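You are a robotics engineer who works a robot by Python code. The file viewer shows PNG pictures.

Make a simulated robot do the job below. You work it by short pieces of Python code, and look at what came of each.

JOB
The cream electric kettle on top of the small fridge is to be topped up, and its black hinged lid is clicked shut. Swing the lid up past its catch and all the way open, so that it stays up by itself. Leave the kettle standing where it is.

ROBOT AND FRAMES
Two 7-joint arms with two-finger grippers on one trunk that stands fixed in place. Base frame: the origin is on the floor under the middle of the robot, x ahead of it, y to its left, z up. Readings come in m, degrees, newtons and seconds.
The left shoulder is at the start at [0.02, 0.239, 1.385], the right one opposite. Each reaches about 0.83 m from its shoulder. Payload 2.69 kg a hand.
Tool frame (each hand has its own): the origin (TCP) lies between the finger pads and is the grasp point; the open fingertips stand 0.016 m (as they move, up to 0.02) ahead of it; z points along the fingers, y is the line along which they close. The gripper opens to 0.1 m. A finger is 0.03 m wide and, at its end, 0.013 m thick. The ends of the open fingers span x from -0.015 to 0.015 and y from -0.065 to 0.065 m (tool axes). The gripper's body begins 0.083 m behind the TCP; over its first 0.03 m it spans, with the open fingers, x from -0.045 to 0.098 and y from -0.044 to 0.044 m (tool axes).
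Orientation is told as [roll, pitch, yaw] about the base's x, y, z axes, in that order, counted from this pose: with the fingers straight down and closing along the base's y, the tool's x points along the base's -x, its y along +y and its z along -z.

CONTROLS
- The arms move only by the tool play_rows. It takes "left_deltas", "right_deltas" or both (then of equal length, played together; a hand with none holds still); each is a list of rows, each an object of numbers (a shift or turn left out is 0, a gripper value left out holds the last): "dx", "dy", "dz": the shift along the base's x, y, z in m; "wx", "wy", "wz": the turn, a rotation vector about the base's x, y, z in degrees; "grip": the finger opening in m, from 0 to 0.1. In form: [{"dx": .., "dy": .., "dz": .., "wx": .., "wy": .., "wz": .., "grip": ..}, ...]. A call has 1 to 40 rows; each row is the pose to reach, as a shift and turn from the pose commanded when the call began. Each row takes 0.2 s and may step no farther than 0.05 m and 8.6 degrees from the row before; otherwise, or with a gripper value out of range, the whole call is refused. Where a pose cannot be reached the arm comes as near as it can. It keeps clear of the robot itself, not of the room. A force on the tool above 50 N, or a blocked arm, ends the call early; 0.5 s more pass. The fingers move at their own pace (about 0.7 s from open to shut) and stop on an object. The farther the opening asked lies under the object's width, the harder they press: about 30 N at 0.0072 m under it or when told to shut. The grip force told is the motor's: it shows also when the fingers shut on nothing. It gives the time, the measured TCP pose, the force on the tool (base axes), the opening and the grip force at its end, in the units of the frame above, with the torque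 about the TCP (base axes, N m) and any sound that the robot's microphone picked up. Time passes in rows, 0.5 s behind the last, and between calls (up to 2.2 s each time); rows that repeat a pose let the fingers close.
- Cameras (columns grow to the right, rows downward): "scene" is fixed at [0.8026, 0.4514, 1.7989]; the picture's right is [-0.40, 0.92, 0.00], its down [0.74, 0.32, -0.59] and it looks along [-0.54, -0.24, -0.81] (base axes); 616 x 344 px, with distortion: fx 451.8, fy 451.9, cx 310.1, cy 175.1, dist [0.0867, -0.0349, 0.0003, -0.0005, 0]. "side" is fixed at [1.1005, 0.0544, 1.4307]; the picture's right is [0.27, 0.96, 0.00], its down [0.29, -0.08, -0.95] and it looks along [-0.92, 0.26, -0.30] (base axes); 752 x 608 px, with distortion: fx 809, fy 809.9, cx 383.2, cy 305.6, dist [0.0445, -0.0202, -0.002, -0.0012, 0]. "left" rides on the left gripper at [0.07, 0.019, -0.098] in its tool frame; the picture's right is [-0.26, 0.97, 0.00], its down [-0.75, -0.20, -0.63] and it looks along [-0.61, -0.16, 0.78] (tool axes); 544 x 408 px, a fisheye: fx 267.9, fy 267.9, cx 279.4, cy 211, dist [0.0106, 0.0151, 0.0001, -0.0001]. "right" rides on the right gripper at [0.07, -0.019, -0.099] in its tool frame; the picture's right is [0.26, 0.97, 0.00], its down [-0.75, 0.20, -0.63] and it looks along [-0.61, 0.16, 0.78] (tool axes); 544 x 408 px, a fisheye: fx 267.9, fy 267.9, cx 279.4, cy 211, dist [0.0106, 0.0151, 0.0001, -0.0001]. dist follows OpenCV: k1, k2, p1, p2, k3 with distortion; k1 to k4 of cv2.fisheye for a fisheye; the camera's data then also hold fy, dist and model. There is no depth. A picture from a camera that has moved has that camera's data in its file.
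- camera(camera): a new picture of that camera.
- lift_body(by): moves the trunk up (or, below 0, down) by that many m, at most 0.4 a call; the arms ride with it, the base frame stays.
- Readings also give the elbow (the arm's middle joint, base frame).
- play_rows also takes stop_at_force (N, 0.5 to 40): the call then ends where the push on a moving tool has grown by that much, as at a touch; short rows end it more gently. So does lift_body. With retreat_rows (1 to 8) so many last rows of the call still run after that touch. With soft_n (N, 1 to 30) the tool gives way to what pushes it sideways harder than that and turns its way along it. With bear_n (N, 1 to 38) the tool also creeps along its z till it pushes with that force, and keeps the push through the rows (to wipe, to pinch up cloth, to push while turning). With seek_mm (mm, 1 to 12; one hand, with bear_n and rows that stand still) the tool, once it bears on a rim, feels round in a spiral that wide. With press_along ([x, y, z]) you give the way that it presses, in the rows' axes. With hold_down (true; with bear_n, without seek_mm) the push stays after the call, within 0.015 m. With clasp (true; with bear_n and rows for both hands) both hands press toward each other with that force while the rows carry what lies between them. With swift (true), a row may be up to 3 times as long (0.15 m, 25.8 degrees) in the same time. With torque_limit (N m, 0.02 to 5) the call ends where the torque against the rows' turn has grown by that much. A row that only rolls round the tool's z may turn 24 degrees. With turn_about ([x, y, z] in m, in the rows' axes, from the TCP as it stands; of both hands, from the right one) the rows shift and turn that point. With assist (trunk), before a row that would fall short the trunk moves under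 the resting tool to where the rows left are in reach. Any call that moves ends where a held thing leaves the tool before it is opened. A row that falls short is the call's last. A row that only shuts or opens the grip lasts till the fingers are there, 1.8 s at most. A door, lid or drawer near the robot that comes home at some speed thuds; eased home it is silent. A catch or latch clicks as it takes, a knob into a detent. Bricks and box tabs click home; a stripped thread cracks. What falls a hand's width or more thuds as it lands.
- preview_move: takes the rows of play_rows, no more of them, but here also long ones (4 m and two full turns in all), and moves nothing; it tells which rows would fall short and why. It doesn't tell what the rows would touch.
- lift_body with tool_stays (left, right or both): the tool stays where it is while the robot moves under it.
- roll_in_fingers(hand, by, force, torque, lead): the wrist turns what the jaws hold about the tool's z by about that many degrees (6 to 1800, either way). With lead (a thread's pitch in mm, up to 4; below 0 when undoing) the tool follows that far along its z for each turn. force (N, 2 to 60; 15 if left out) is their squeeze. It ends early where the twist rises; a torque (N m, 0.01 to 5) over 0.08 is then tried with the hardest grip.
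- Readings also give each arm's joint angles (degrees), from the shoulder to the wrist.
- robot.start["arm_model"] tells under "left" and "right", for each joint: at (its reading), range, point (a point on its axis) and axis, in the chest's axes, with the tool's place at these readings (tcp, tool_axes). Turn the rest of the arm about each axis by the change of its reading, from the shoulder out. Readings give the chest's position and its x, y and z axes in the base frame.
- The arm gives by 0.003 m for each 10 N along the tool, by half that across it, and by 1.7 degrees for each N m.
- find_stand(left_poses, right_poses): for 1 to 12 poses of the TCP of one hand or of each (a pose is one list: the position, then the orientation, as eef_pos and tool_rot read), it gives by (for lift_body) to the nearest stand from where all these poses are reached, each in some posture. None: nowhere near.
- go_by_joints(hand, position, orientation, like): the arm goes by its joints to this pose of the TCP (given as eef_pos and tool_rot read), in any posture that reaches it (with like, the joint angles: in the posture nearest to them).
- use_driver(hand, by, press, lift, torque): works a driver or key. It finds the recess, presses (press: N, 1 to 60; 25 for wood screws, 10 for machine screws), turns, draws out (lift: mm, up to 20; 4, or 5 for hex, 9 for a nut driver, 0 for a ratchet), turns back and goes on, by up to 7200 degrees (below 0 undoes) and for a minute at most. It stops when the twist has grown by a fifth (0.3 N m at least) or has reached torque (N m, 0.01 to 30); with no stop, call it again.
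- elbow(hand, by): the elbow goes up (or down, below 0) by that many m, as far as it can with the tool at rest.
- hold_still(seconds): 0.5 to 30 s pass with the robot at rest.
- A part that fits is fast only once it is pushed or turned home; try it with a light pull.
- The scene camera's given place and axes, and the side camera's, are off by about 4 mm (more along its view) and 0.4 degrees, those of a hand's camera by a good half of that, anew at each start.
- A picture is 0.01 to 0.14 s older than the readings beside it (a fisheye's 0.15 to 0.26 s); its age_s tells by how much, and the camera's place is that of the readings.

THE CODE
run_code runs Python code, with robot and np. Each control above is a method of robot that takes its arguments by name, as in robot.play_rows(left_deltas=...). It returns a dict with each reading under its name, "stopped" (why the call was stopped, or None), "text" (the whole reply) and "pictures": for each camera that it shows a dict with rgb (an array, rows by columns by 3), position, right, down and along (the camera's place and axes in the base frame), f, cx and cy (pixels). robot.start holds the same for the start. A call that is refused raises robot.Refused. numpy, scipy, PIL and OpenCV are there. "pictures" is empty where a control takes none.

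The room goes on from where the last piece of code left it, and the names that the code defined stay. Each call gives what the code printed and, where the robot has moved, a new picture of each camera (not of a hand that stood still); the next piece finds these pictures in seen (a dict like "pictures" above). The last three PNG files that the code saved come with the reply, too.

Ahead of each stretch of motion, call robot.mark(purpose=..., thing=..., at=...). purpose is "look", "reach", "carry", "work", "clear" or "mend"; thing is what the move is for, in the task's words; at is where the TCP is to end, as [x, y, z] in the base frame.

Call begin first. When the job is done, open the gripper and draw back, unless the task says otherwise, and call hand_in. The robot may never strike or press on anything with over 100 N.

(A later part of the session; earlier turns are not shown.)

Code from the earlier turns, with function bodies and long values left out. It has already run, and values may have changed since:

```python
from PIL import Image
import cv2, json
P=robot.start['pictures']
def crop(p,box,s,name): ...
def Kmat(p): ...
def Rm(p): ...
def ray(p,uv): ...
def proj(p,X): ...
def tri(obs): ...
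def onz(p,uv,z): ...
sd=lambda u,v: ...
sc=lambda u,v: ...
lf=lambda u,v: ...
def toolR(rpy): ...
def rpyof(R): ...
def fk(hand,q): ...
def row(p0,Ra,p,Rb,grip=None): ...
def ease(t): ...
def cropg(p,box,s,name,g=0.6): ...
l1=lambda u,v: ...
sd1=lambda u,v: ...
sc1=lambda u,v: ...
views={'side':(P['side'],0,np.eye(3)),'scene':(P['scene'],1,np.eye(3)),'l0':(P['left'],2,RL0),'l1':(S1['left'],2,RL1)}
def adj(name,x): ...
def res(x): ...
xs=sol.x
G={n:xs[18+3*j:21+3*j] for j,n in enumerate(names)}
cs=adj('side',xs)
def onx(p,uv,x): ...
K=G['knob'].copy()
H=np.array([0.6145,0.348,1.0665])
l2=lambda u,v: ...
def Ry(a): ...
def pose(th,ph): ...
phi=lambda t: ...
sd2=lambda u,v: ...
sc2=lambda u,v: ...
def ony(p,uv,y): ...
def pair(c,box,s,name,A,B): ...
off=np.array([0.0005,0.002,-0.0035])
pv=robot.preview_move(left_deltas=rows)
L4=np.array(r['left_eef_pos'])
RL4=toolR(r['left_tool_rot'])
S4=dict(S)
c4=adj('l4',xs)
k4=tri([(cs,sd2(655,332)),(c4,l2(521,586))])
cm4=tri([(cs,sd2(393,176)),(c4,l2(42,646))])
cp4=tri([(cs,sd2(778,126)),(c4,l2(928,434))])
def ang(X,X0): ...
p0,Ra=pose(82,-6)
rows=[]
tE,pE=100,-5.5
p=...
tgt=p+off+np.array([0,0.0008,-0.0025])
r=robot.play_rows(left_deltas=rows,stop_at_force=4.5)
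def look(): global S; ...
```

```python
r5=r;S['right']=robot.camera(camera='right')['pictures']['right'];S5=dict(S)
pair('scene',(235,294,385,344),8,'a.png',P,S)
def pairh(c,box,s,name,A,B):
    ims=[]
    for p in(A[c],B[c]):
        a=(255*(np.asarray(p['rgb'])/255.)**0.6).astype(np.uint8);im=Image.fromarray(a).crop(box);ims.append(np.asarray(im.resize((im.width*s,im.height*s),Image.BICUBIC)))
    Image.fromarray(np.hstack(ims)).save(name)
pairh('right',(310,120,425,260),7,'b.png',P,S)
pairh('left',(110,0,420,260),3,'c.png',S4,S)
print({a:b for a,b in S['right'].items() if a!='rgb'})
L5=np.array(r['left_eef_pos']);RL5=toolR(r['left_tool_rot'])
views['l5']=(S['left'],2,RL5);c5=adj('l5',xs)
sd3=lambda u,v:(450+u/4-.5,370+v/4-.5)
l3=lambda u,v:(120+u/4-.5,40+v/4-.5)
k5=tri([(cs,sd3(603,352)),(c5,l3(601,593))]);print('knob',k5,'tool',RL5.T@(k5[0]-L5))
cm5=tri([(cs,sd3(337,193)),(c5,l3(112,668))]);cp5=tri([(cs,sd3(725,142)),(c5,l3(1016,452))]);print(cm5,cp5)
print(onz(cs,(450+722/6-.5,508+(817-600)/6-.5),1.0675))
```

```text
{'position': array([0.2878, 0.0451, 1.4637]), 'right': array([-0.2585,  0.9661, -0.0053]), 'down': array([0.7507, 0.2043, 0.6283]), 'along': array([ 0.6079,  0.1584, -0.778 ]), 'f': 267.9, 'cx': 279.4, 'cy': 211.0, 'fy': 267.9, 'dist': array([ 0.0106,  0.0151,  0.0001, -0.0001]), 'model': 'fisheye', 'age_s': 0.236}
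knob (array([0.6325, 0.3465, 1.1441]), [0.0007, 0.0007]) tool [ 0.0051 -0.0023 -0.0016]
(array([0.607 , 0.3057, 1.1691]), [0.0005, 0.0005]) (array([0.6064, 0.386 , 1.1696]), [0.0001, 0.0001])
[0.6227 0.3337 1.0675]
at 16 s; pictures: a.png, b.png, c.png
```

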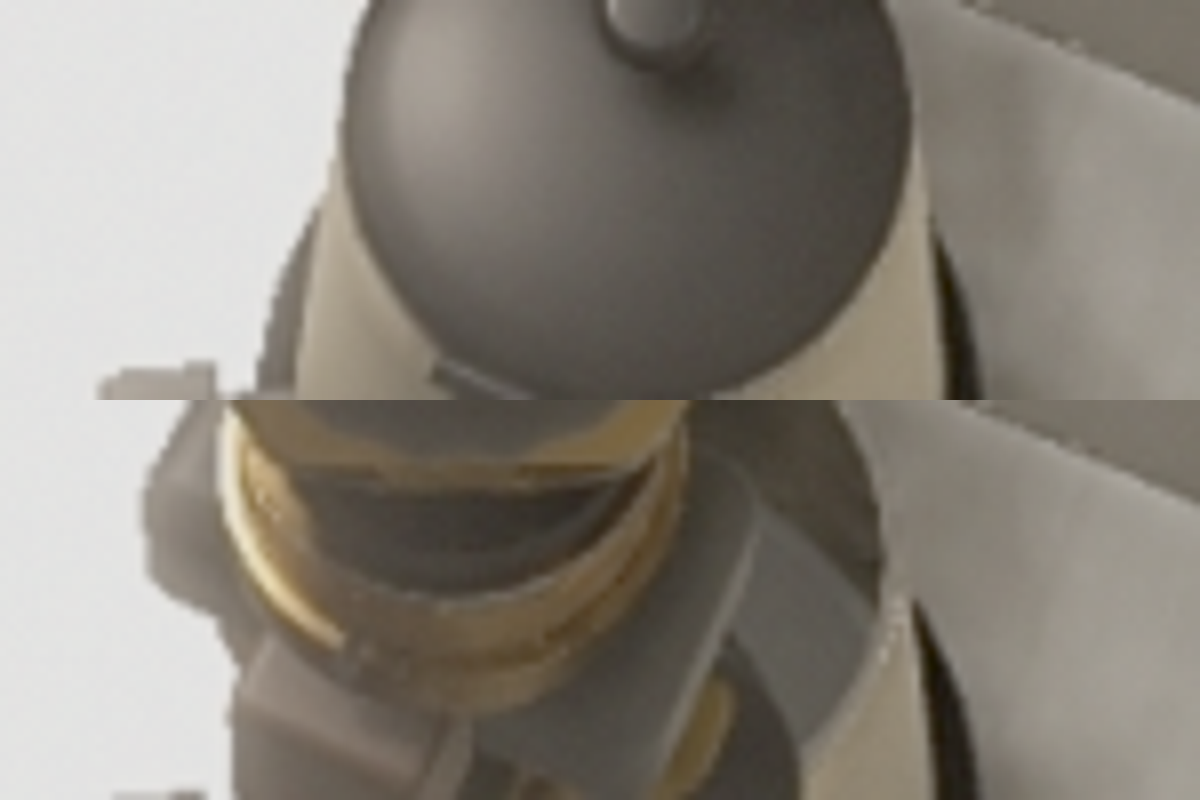

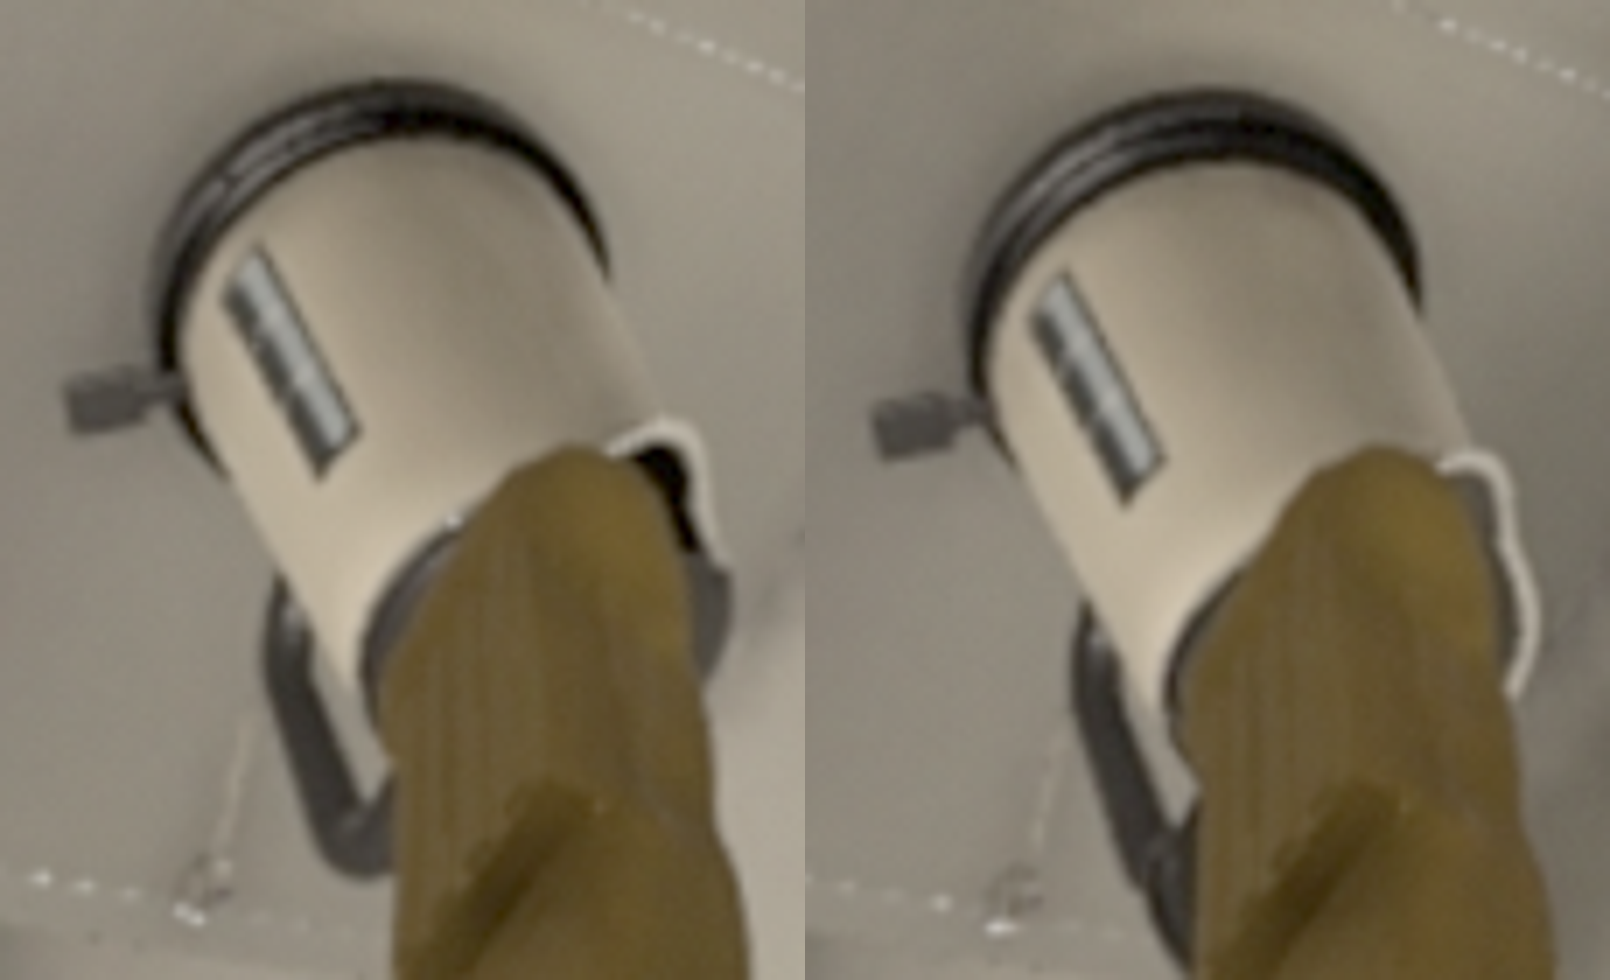

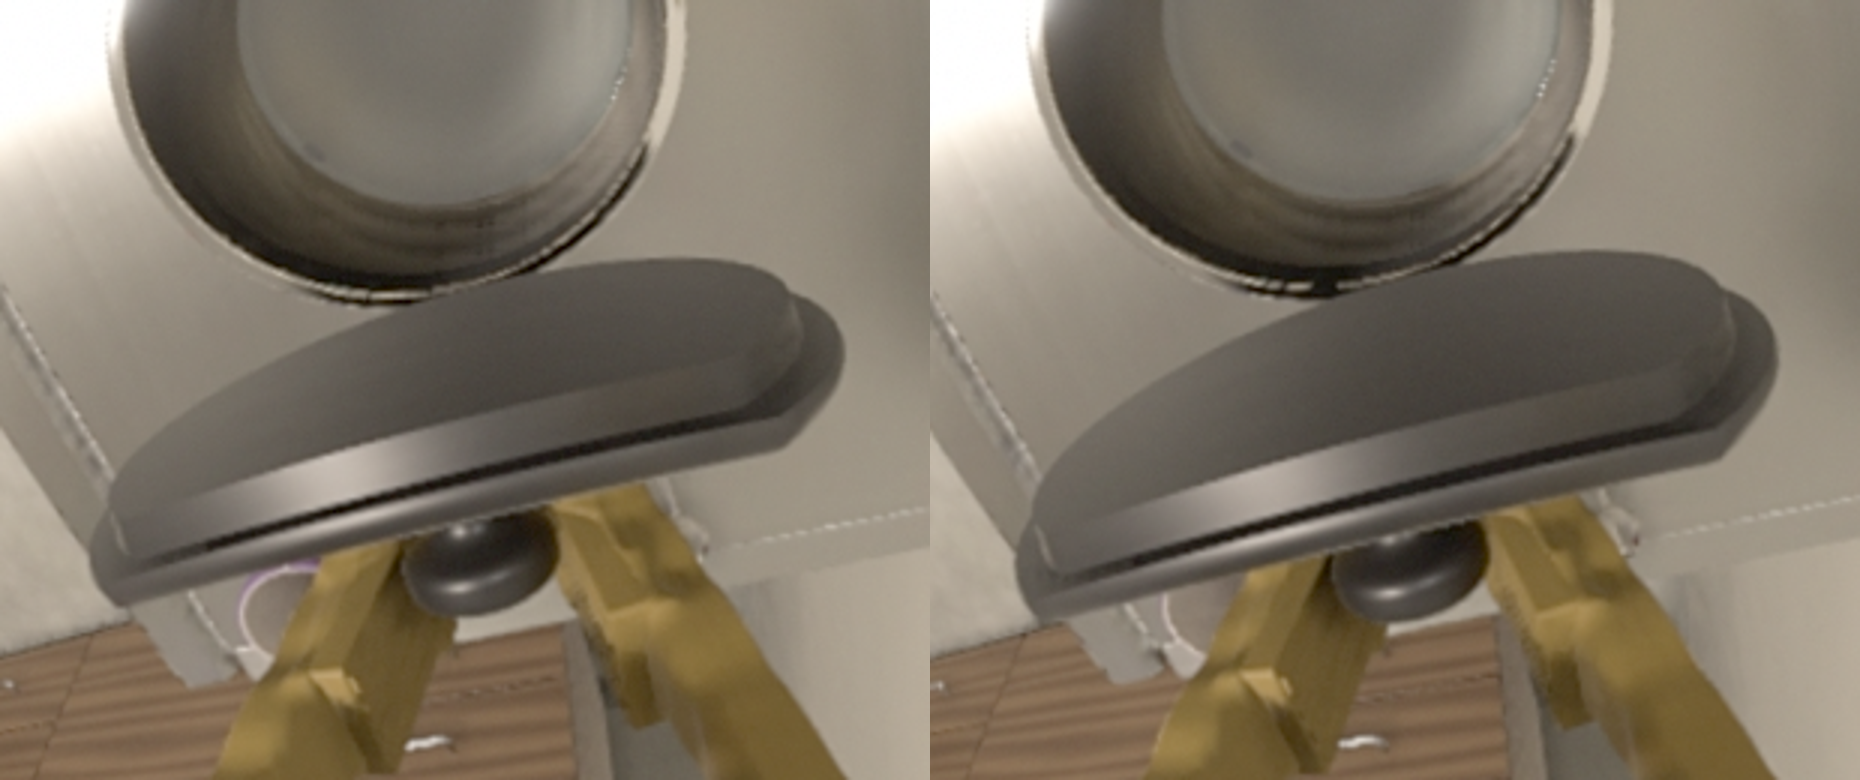

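```python
rows=[dict(dx=a,dz=b) for a,b in[(0,-0.001),(0.0005,-0.002),(0.0015,-0.0023),(0.0028,-0.0026),(0.004,-0.0028),(0.004,-0.0028),(0.004,-0.0028)]]
robot.mark(purpose='work',thing='kettle lid, eased toward its stop',at=(L5+[0.004,0,-0.002]).tolist())
r=robot.play_rows(left_deltas=rows);print(r['text'])
look();pair('side',(450,508,640,608),6,'b.png',S5,S)
```

```text
time: 17.5
left_eef_pos: [0.6405, 0.3469, 1.143]
left_tool_rot: [-0.1, -5.3, -0.2]
left_contact_force: [-2.3, 1.9, -2.4]
left_mean force: [-1.34, 1.54, -1.05]
left_moment: [0.03, -0.01, -0.03]
left_gripper_width: 0.0171
left_grip_force: 2.4
left_joint angles: [108.5, 0.3, -27.0, 48.9, 31.4, -58.9, -24.1]
left_elbow: [0.3342, 0.2567, 1.4614]
right_eef_pos: [0.3572, 0.0638, 1.3647]
right_tool_rot: [-0.3, 0.0, 0.0]
right_contact_force: [0.5, 0.4, 0.4]
right_mean force: [0.53, 0.5, 0.11]
right_moment: [0.03, -0.01, -0.02]
right_gripper_width: 0.1
right_grip_force: 0.0
right_joint angles: [155.5, -8.3, 51.6, 91.7, -16.3, -67.0, 57.1]
right_elbow: [0.1654, -0.169, 1.6642]
left joints allow a turn about the tool's z of: [160.0, -200.0]
trunk travel left (down, up): [-0.611, 0.079]
chest position: [0.0236, 0.0002, 1.3827]
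chest axes: [[0.9999, 0.0, -0.0172], [0.0, 1.0, -0.0002], [0.0172, 0.0002, 0.9999]]
at 18 s; pictures: scene, left, side, a.png, c.png, b.png
```

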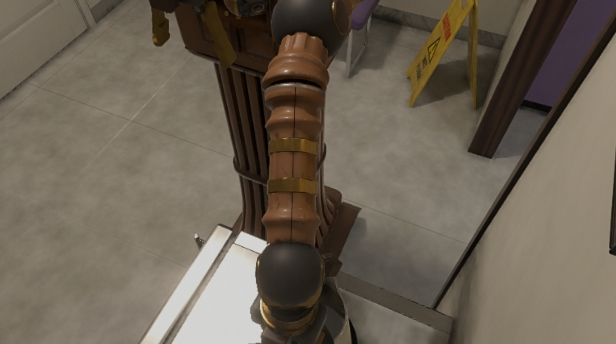

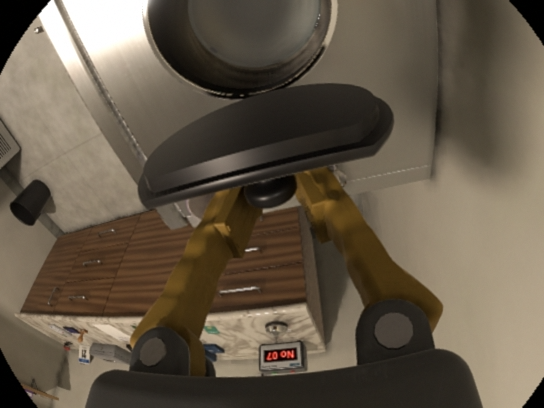

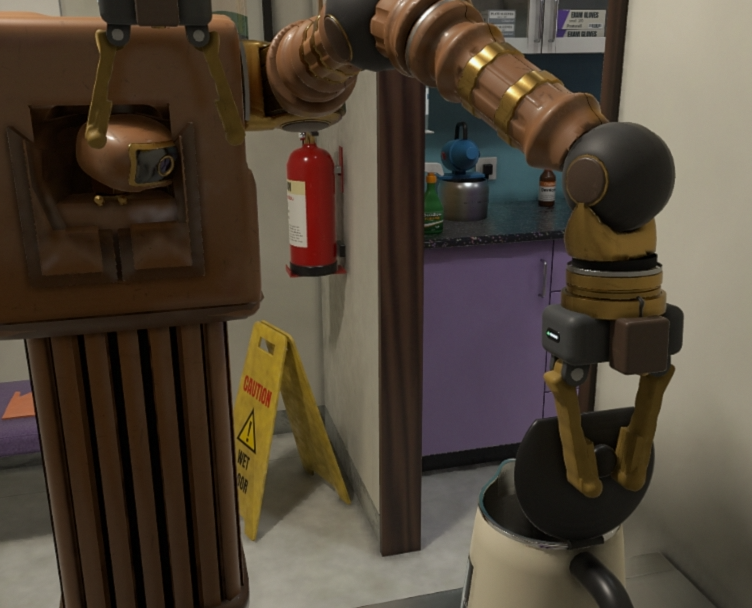

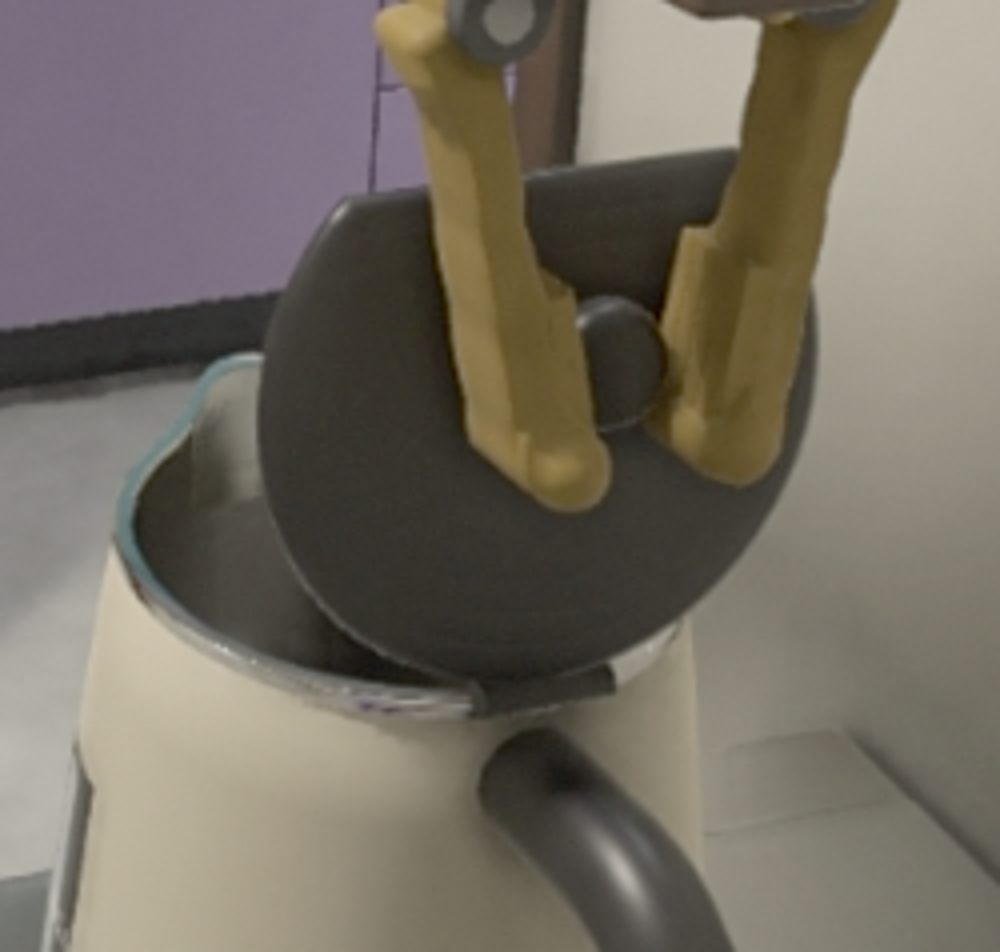

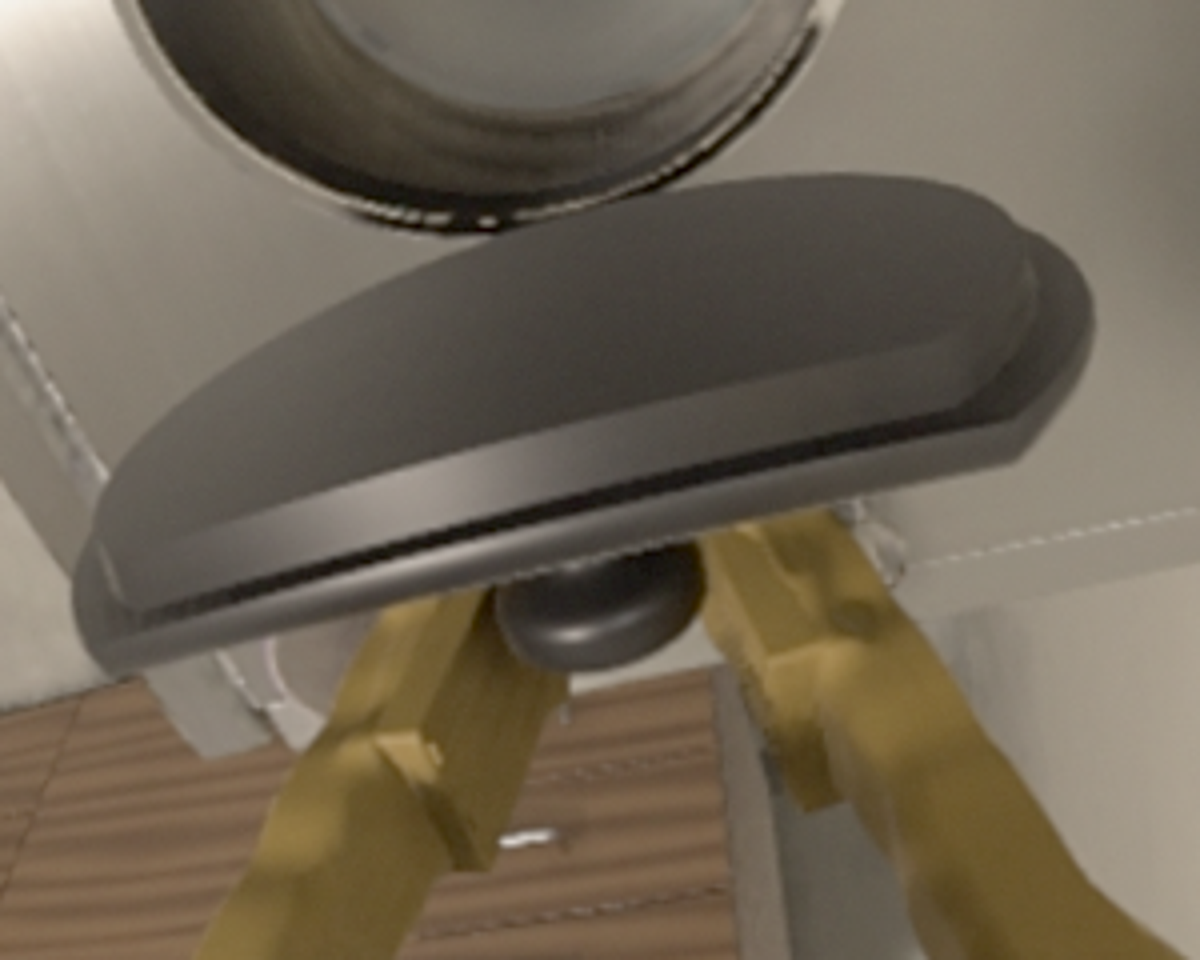

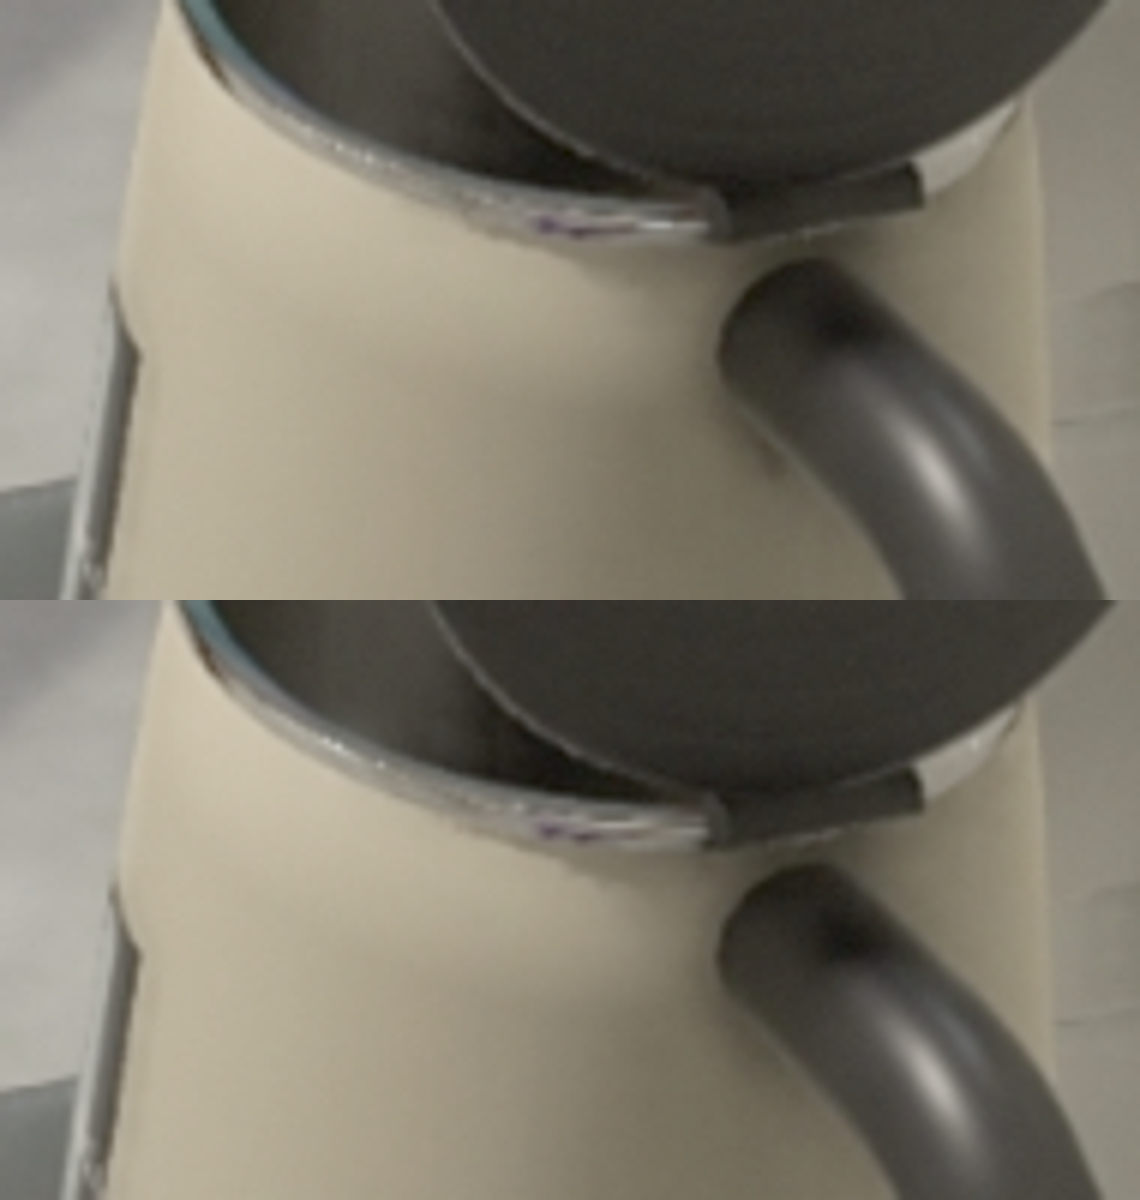

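```python
S6=dict(S);r6=r;L6=np.array(r['left_eef_pos'])
rows=[dict(dx=0.005*s,dy=0.0007*s,dz=-0.0018*s) for s in(0.2,0.4,0.6,0.8,1,1)]
robot.mark(purpose='work',thing='kettle lid, eased toward its stop',at=(L6+[0.005,0.0007,-0.0018]).tolist())
r=robot.play_rows(left_deltas=rows);print(r['text'])
look();pair('side',(450,508,640,608),6,'b.png',S6,S)
```

```text
time: 18.9
left_eef_pos: [0.6429, 0.3486, 1.1377]
left_tool_rot: [-0.6, -5.3, -0.1]
left_contact_force: [-0.3, -0.1, -0.2]
left_moment: [-0.01, 0.01, 0.02]
left_gripper_width: 0.0163
left_grip_force: 0.0
left_joint angles: [107.3, 0.9, -26.8, 47.1, 31.4, -59.3, -23.9]
left_elbow: [0.3318, 0.2568, 1.4546]
right_eef_pos: [0.3573, 0.0636, 1.3646]
right_tool_rot: [-0.3, 0.0, 0.0]
right_contact_force: [-0.7, 0.4, 0.2]
right_moment: [0.0, 0.03, 0.02]
right_gripper_width: 0.1
right_grip_force: 0.1
right_joint angles: [155.5, -8.3, 51.6, 91.7, -16.3, -67.0, 57.1]
right_elbow: [0.1654, -0.169, 1.6642]
left joints allow a turn about the tool's z of: [160.0, -200.0]
trunk travel left (down, up): [-0.611, 0.079]
chest position: [0.0237, 0.0001, 1.3827]
chest axes: [[0.9999, 0.0, -0.0173], [0.0, 1.0, -0.0001], [0.0173, 0.0001, 0.9999]]
stopped in row 6 (left hand): the held thing left the tool; the commanded pose is now the measured one
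at 19 s; pictures: scene, left, side, a.png, c.png, b.png
```

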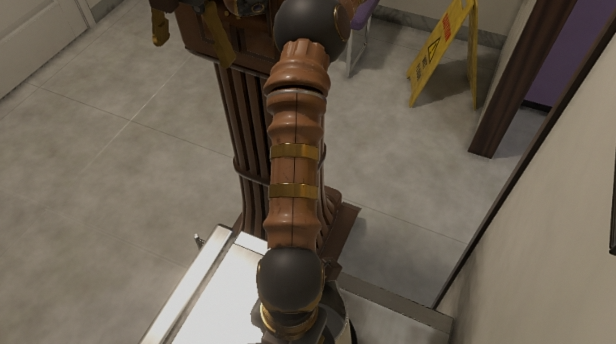

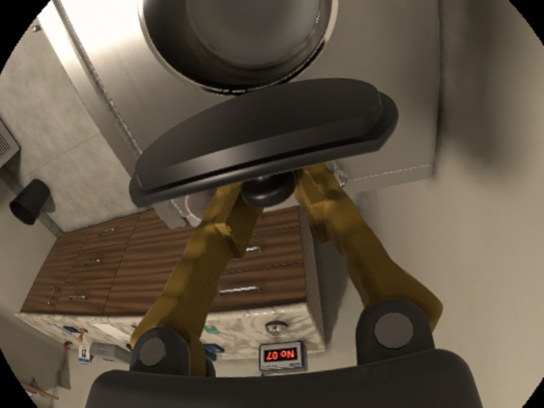

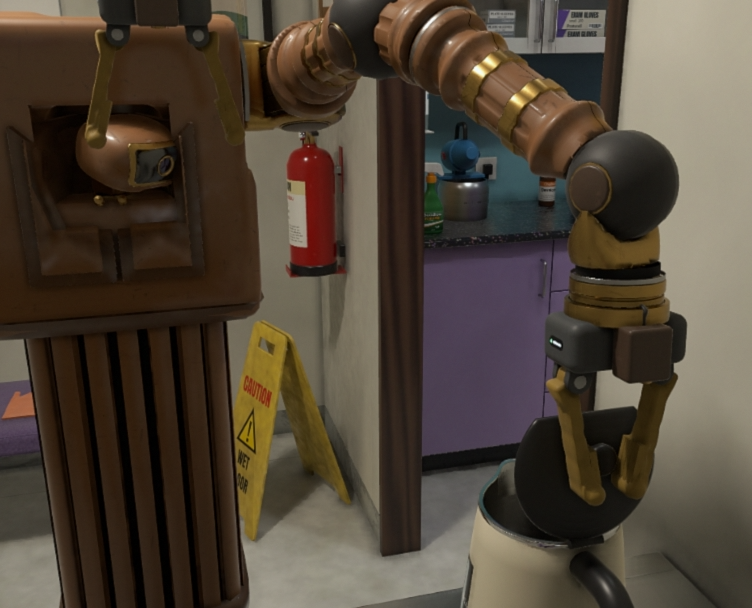

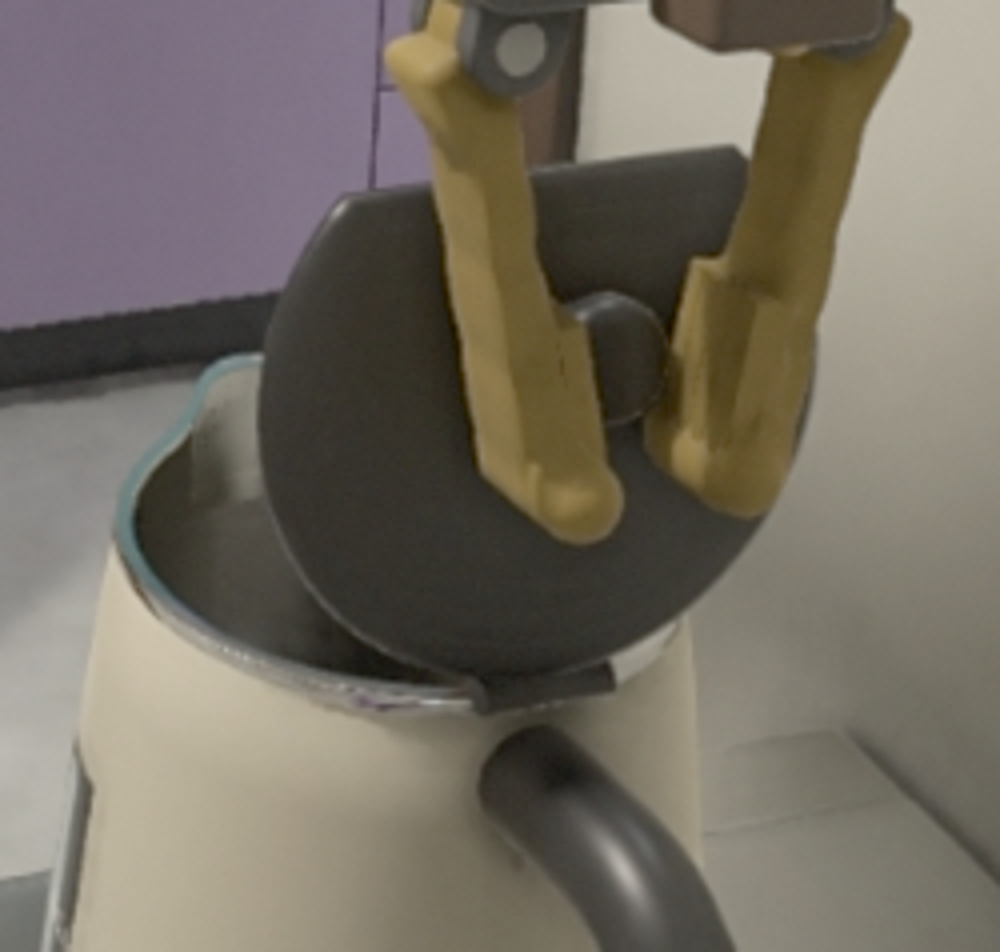

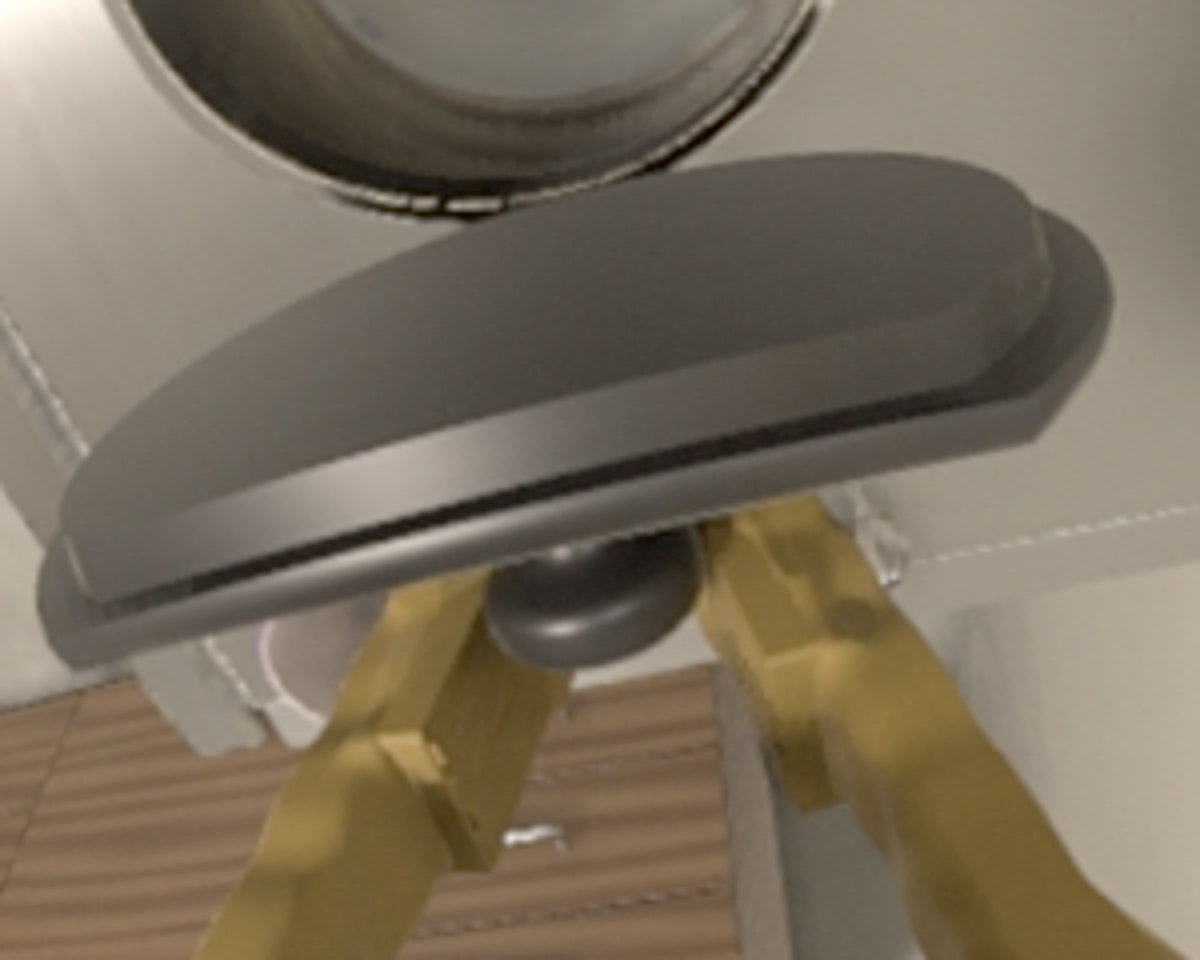

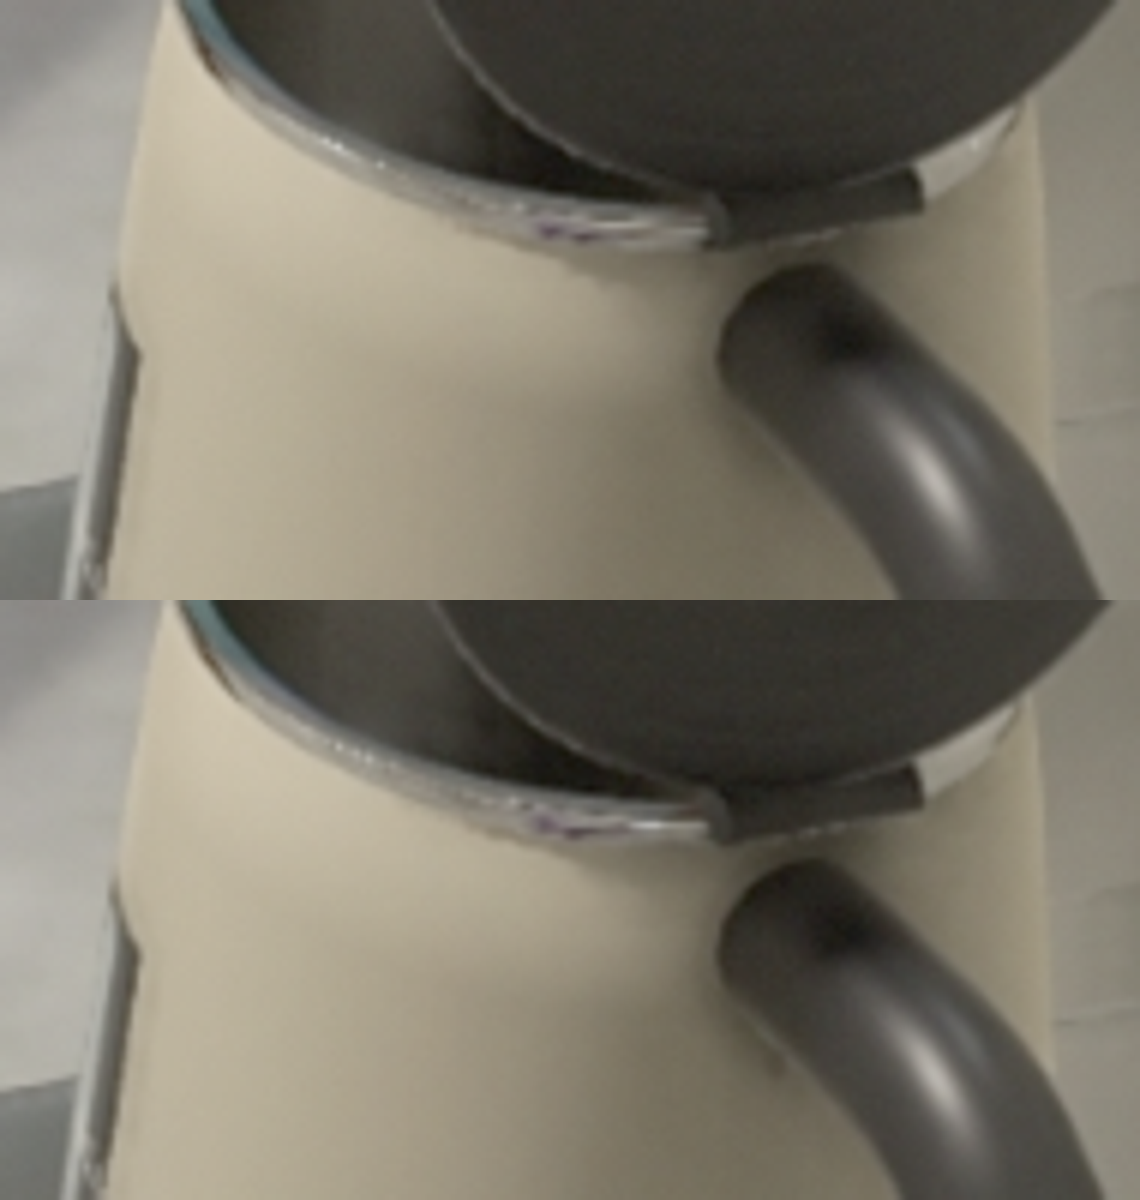

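```python
S7=dict(S);r7=r;L7=np.array(r['left_eef_pos'])
def shift(A,B,box):
    g=lambda p:cv2.GaussianBlur(cv2.cvtColor(np.asarray(p['side']['rgb']).astype(np.uint8),cv2.COLOR_RGB2GRAY).astype(np.float32),(0,0),0.8)
    a,b=g(A),g(B);x0,y0,x1,y1=box;m=9
    up=lambda z:cv2.resize(z,None,fx=8,fy=8,interpolation=cv2.INTER_CUBIC)
    c=cv2.matchTemplate(up(b[y0-m:y1+m,x0-m:x1+m]),up(a[y0:y1,x0:x1]),cv2.TM_CCOEFF_NORMED)
    _,v,_,l=cv2.minMaxLoc(c);return l[0]/8-m,l[1]/8-m,round(v,3)
boxes={'lid corner':(522,410,546,434),'handle':(564,548,606,585),'spout':(490,454,513,480)}
for n,B in(('S5',S5),('S6',S6)):print(n,{k:shift(S7,B,b) for k,b in boxes.items()})
rows=[{'grip':0.0125}]+[dict(dx=0.006*s,dz=-0.0006*s) for s in np.linspace(0,1,9)[1:]]
robot.mark(purpose='work',thing='kettle lid, pressed lightly to its stop',at=(L7+[0.006,0,-0.0006]).tolist())
r=robot.play_rows(left_deltas=rows);print(r['text'])
look();pair('side',(450,508,640,608),6,'b.png',S7,S)
print({k:shift(S7,S,b) for k,b in boxes.items()})
```

```text
S5 {'lid corner': (-0.625, -1.25, 0.994), 'handle': (0.0, -0.25, 0.998), 'spout': (-0.625, 0.125, 0.999)}
S6 {'lid corner': (0.0, 0.875, 1.0), 'handle': (0.0, 0.75, 0.997), 'spout': (0.125, -0.25, 0.996)}
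time: 20.5
left_eef_pos: [0.6471, 0.3484, 1.1366]
left_tool_rot: [-0.6, -5.4, -0.1]
left_contact_force: [-0.6, 0.0, -0.4]
left_moment: [-0.01, 0.02, 0.0]
left_gripper_width: 0.0122
left_grip_force: 0.1
left_joint angles: [106.2, 1.2, -26.9, 44.8, 31.2, -60.2, -23.1]
left_elbow: [0.3378, 0.2612, 1.4483]
right_eef_pos: [0.3577, 0.0629, 1.3628]
right_tool_rot: [-0.3, 0.0, 0.0]
right_contact_force: [-0.8, 0.1, -0.3]
right_moment: [-0.04, -0.01, 0.01]
right_gripper_width: 0.1
right_grip_force: 0.0
right_joint angles: [155.6, -8.1, 51.5, 92.1, -16.4, -66.7, 57.1]
right_elbow: [0.169, -0.1686, 1.6629]
left joints allow a turn about the tool's z of: [160.0, -190.0]
trunk travel left (down, up): [-0.611, 0.079]
chest position: [0.0237, 0.0, 1.3828]
chest axes: [[0.9999, 0.0, -0.0173], [0.0, 1.0, -0.0001], [0.0173, 0.0001, 0.9999]]
stopped in row 7 (left hand): the held thing left the tool; the commanded pose is now the measured one
{'lid corner': (0.125, 0.125, 1.0), 'handle': (0.0, 0.0, 1.0), 'spout': (0.0, 0.0, 1.0)}
at 20 s; pictures: scene, left, side, a.png, c.png, b.png
```

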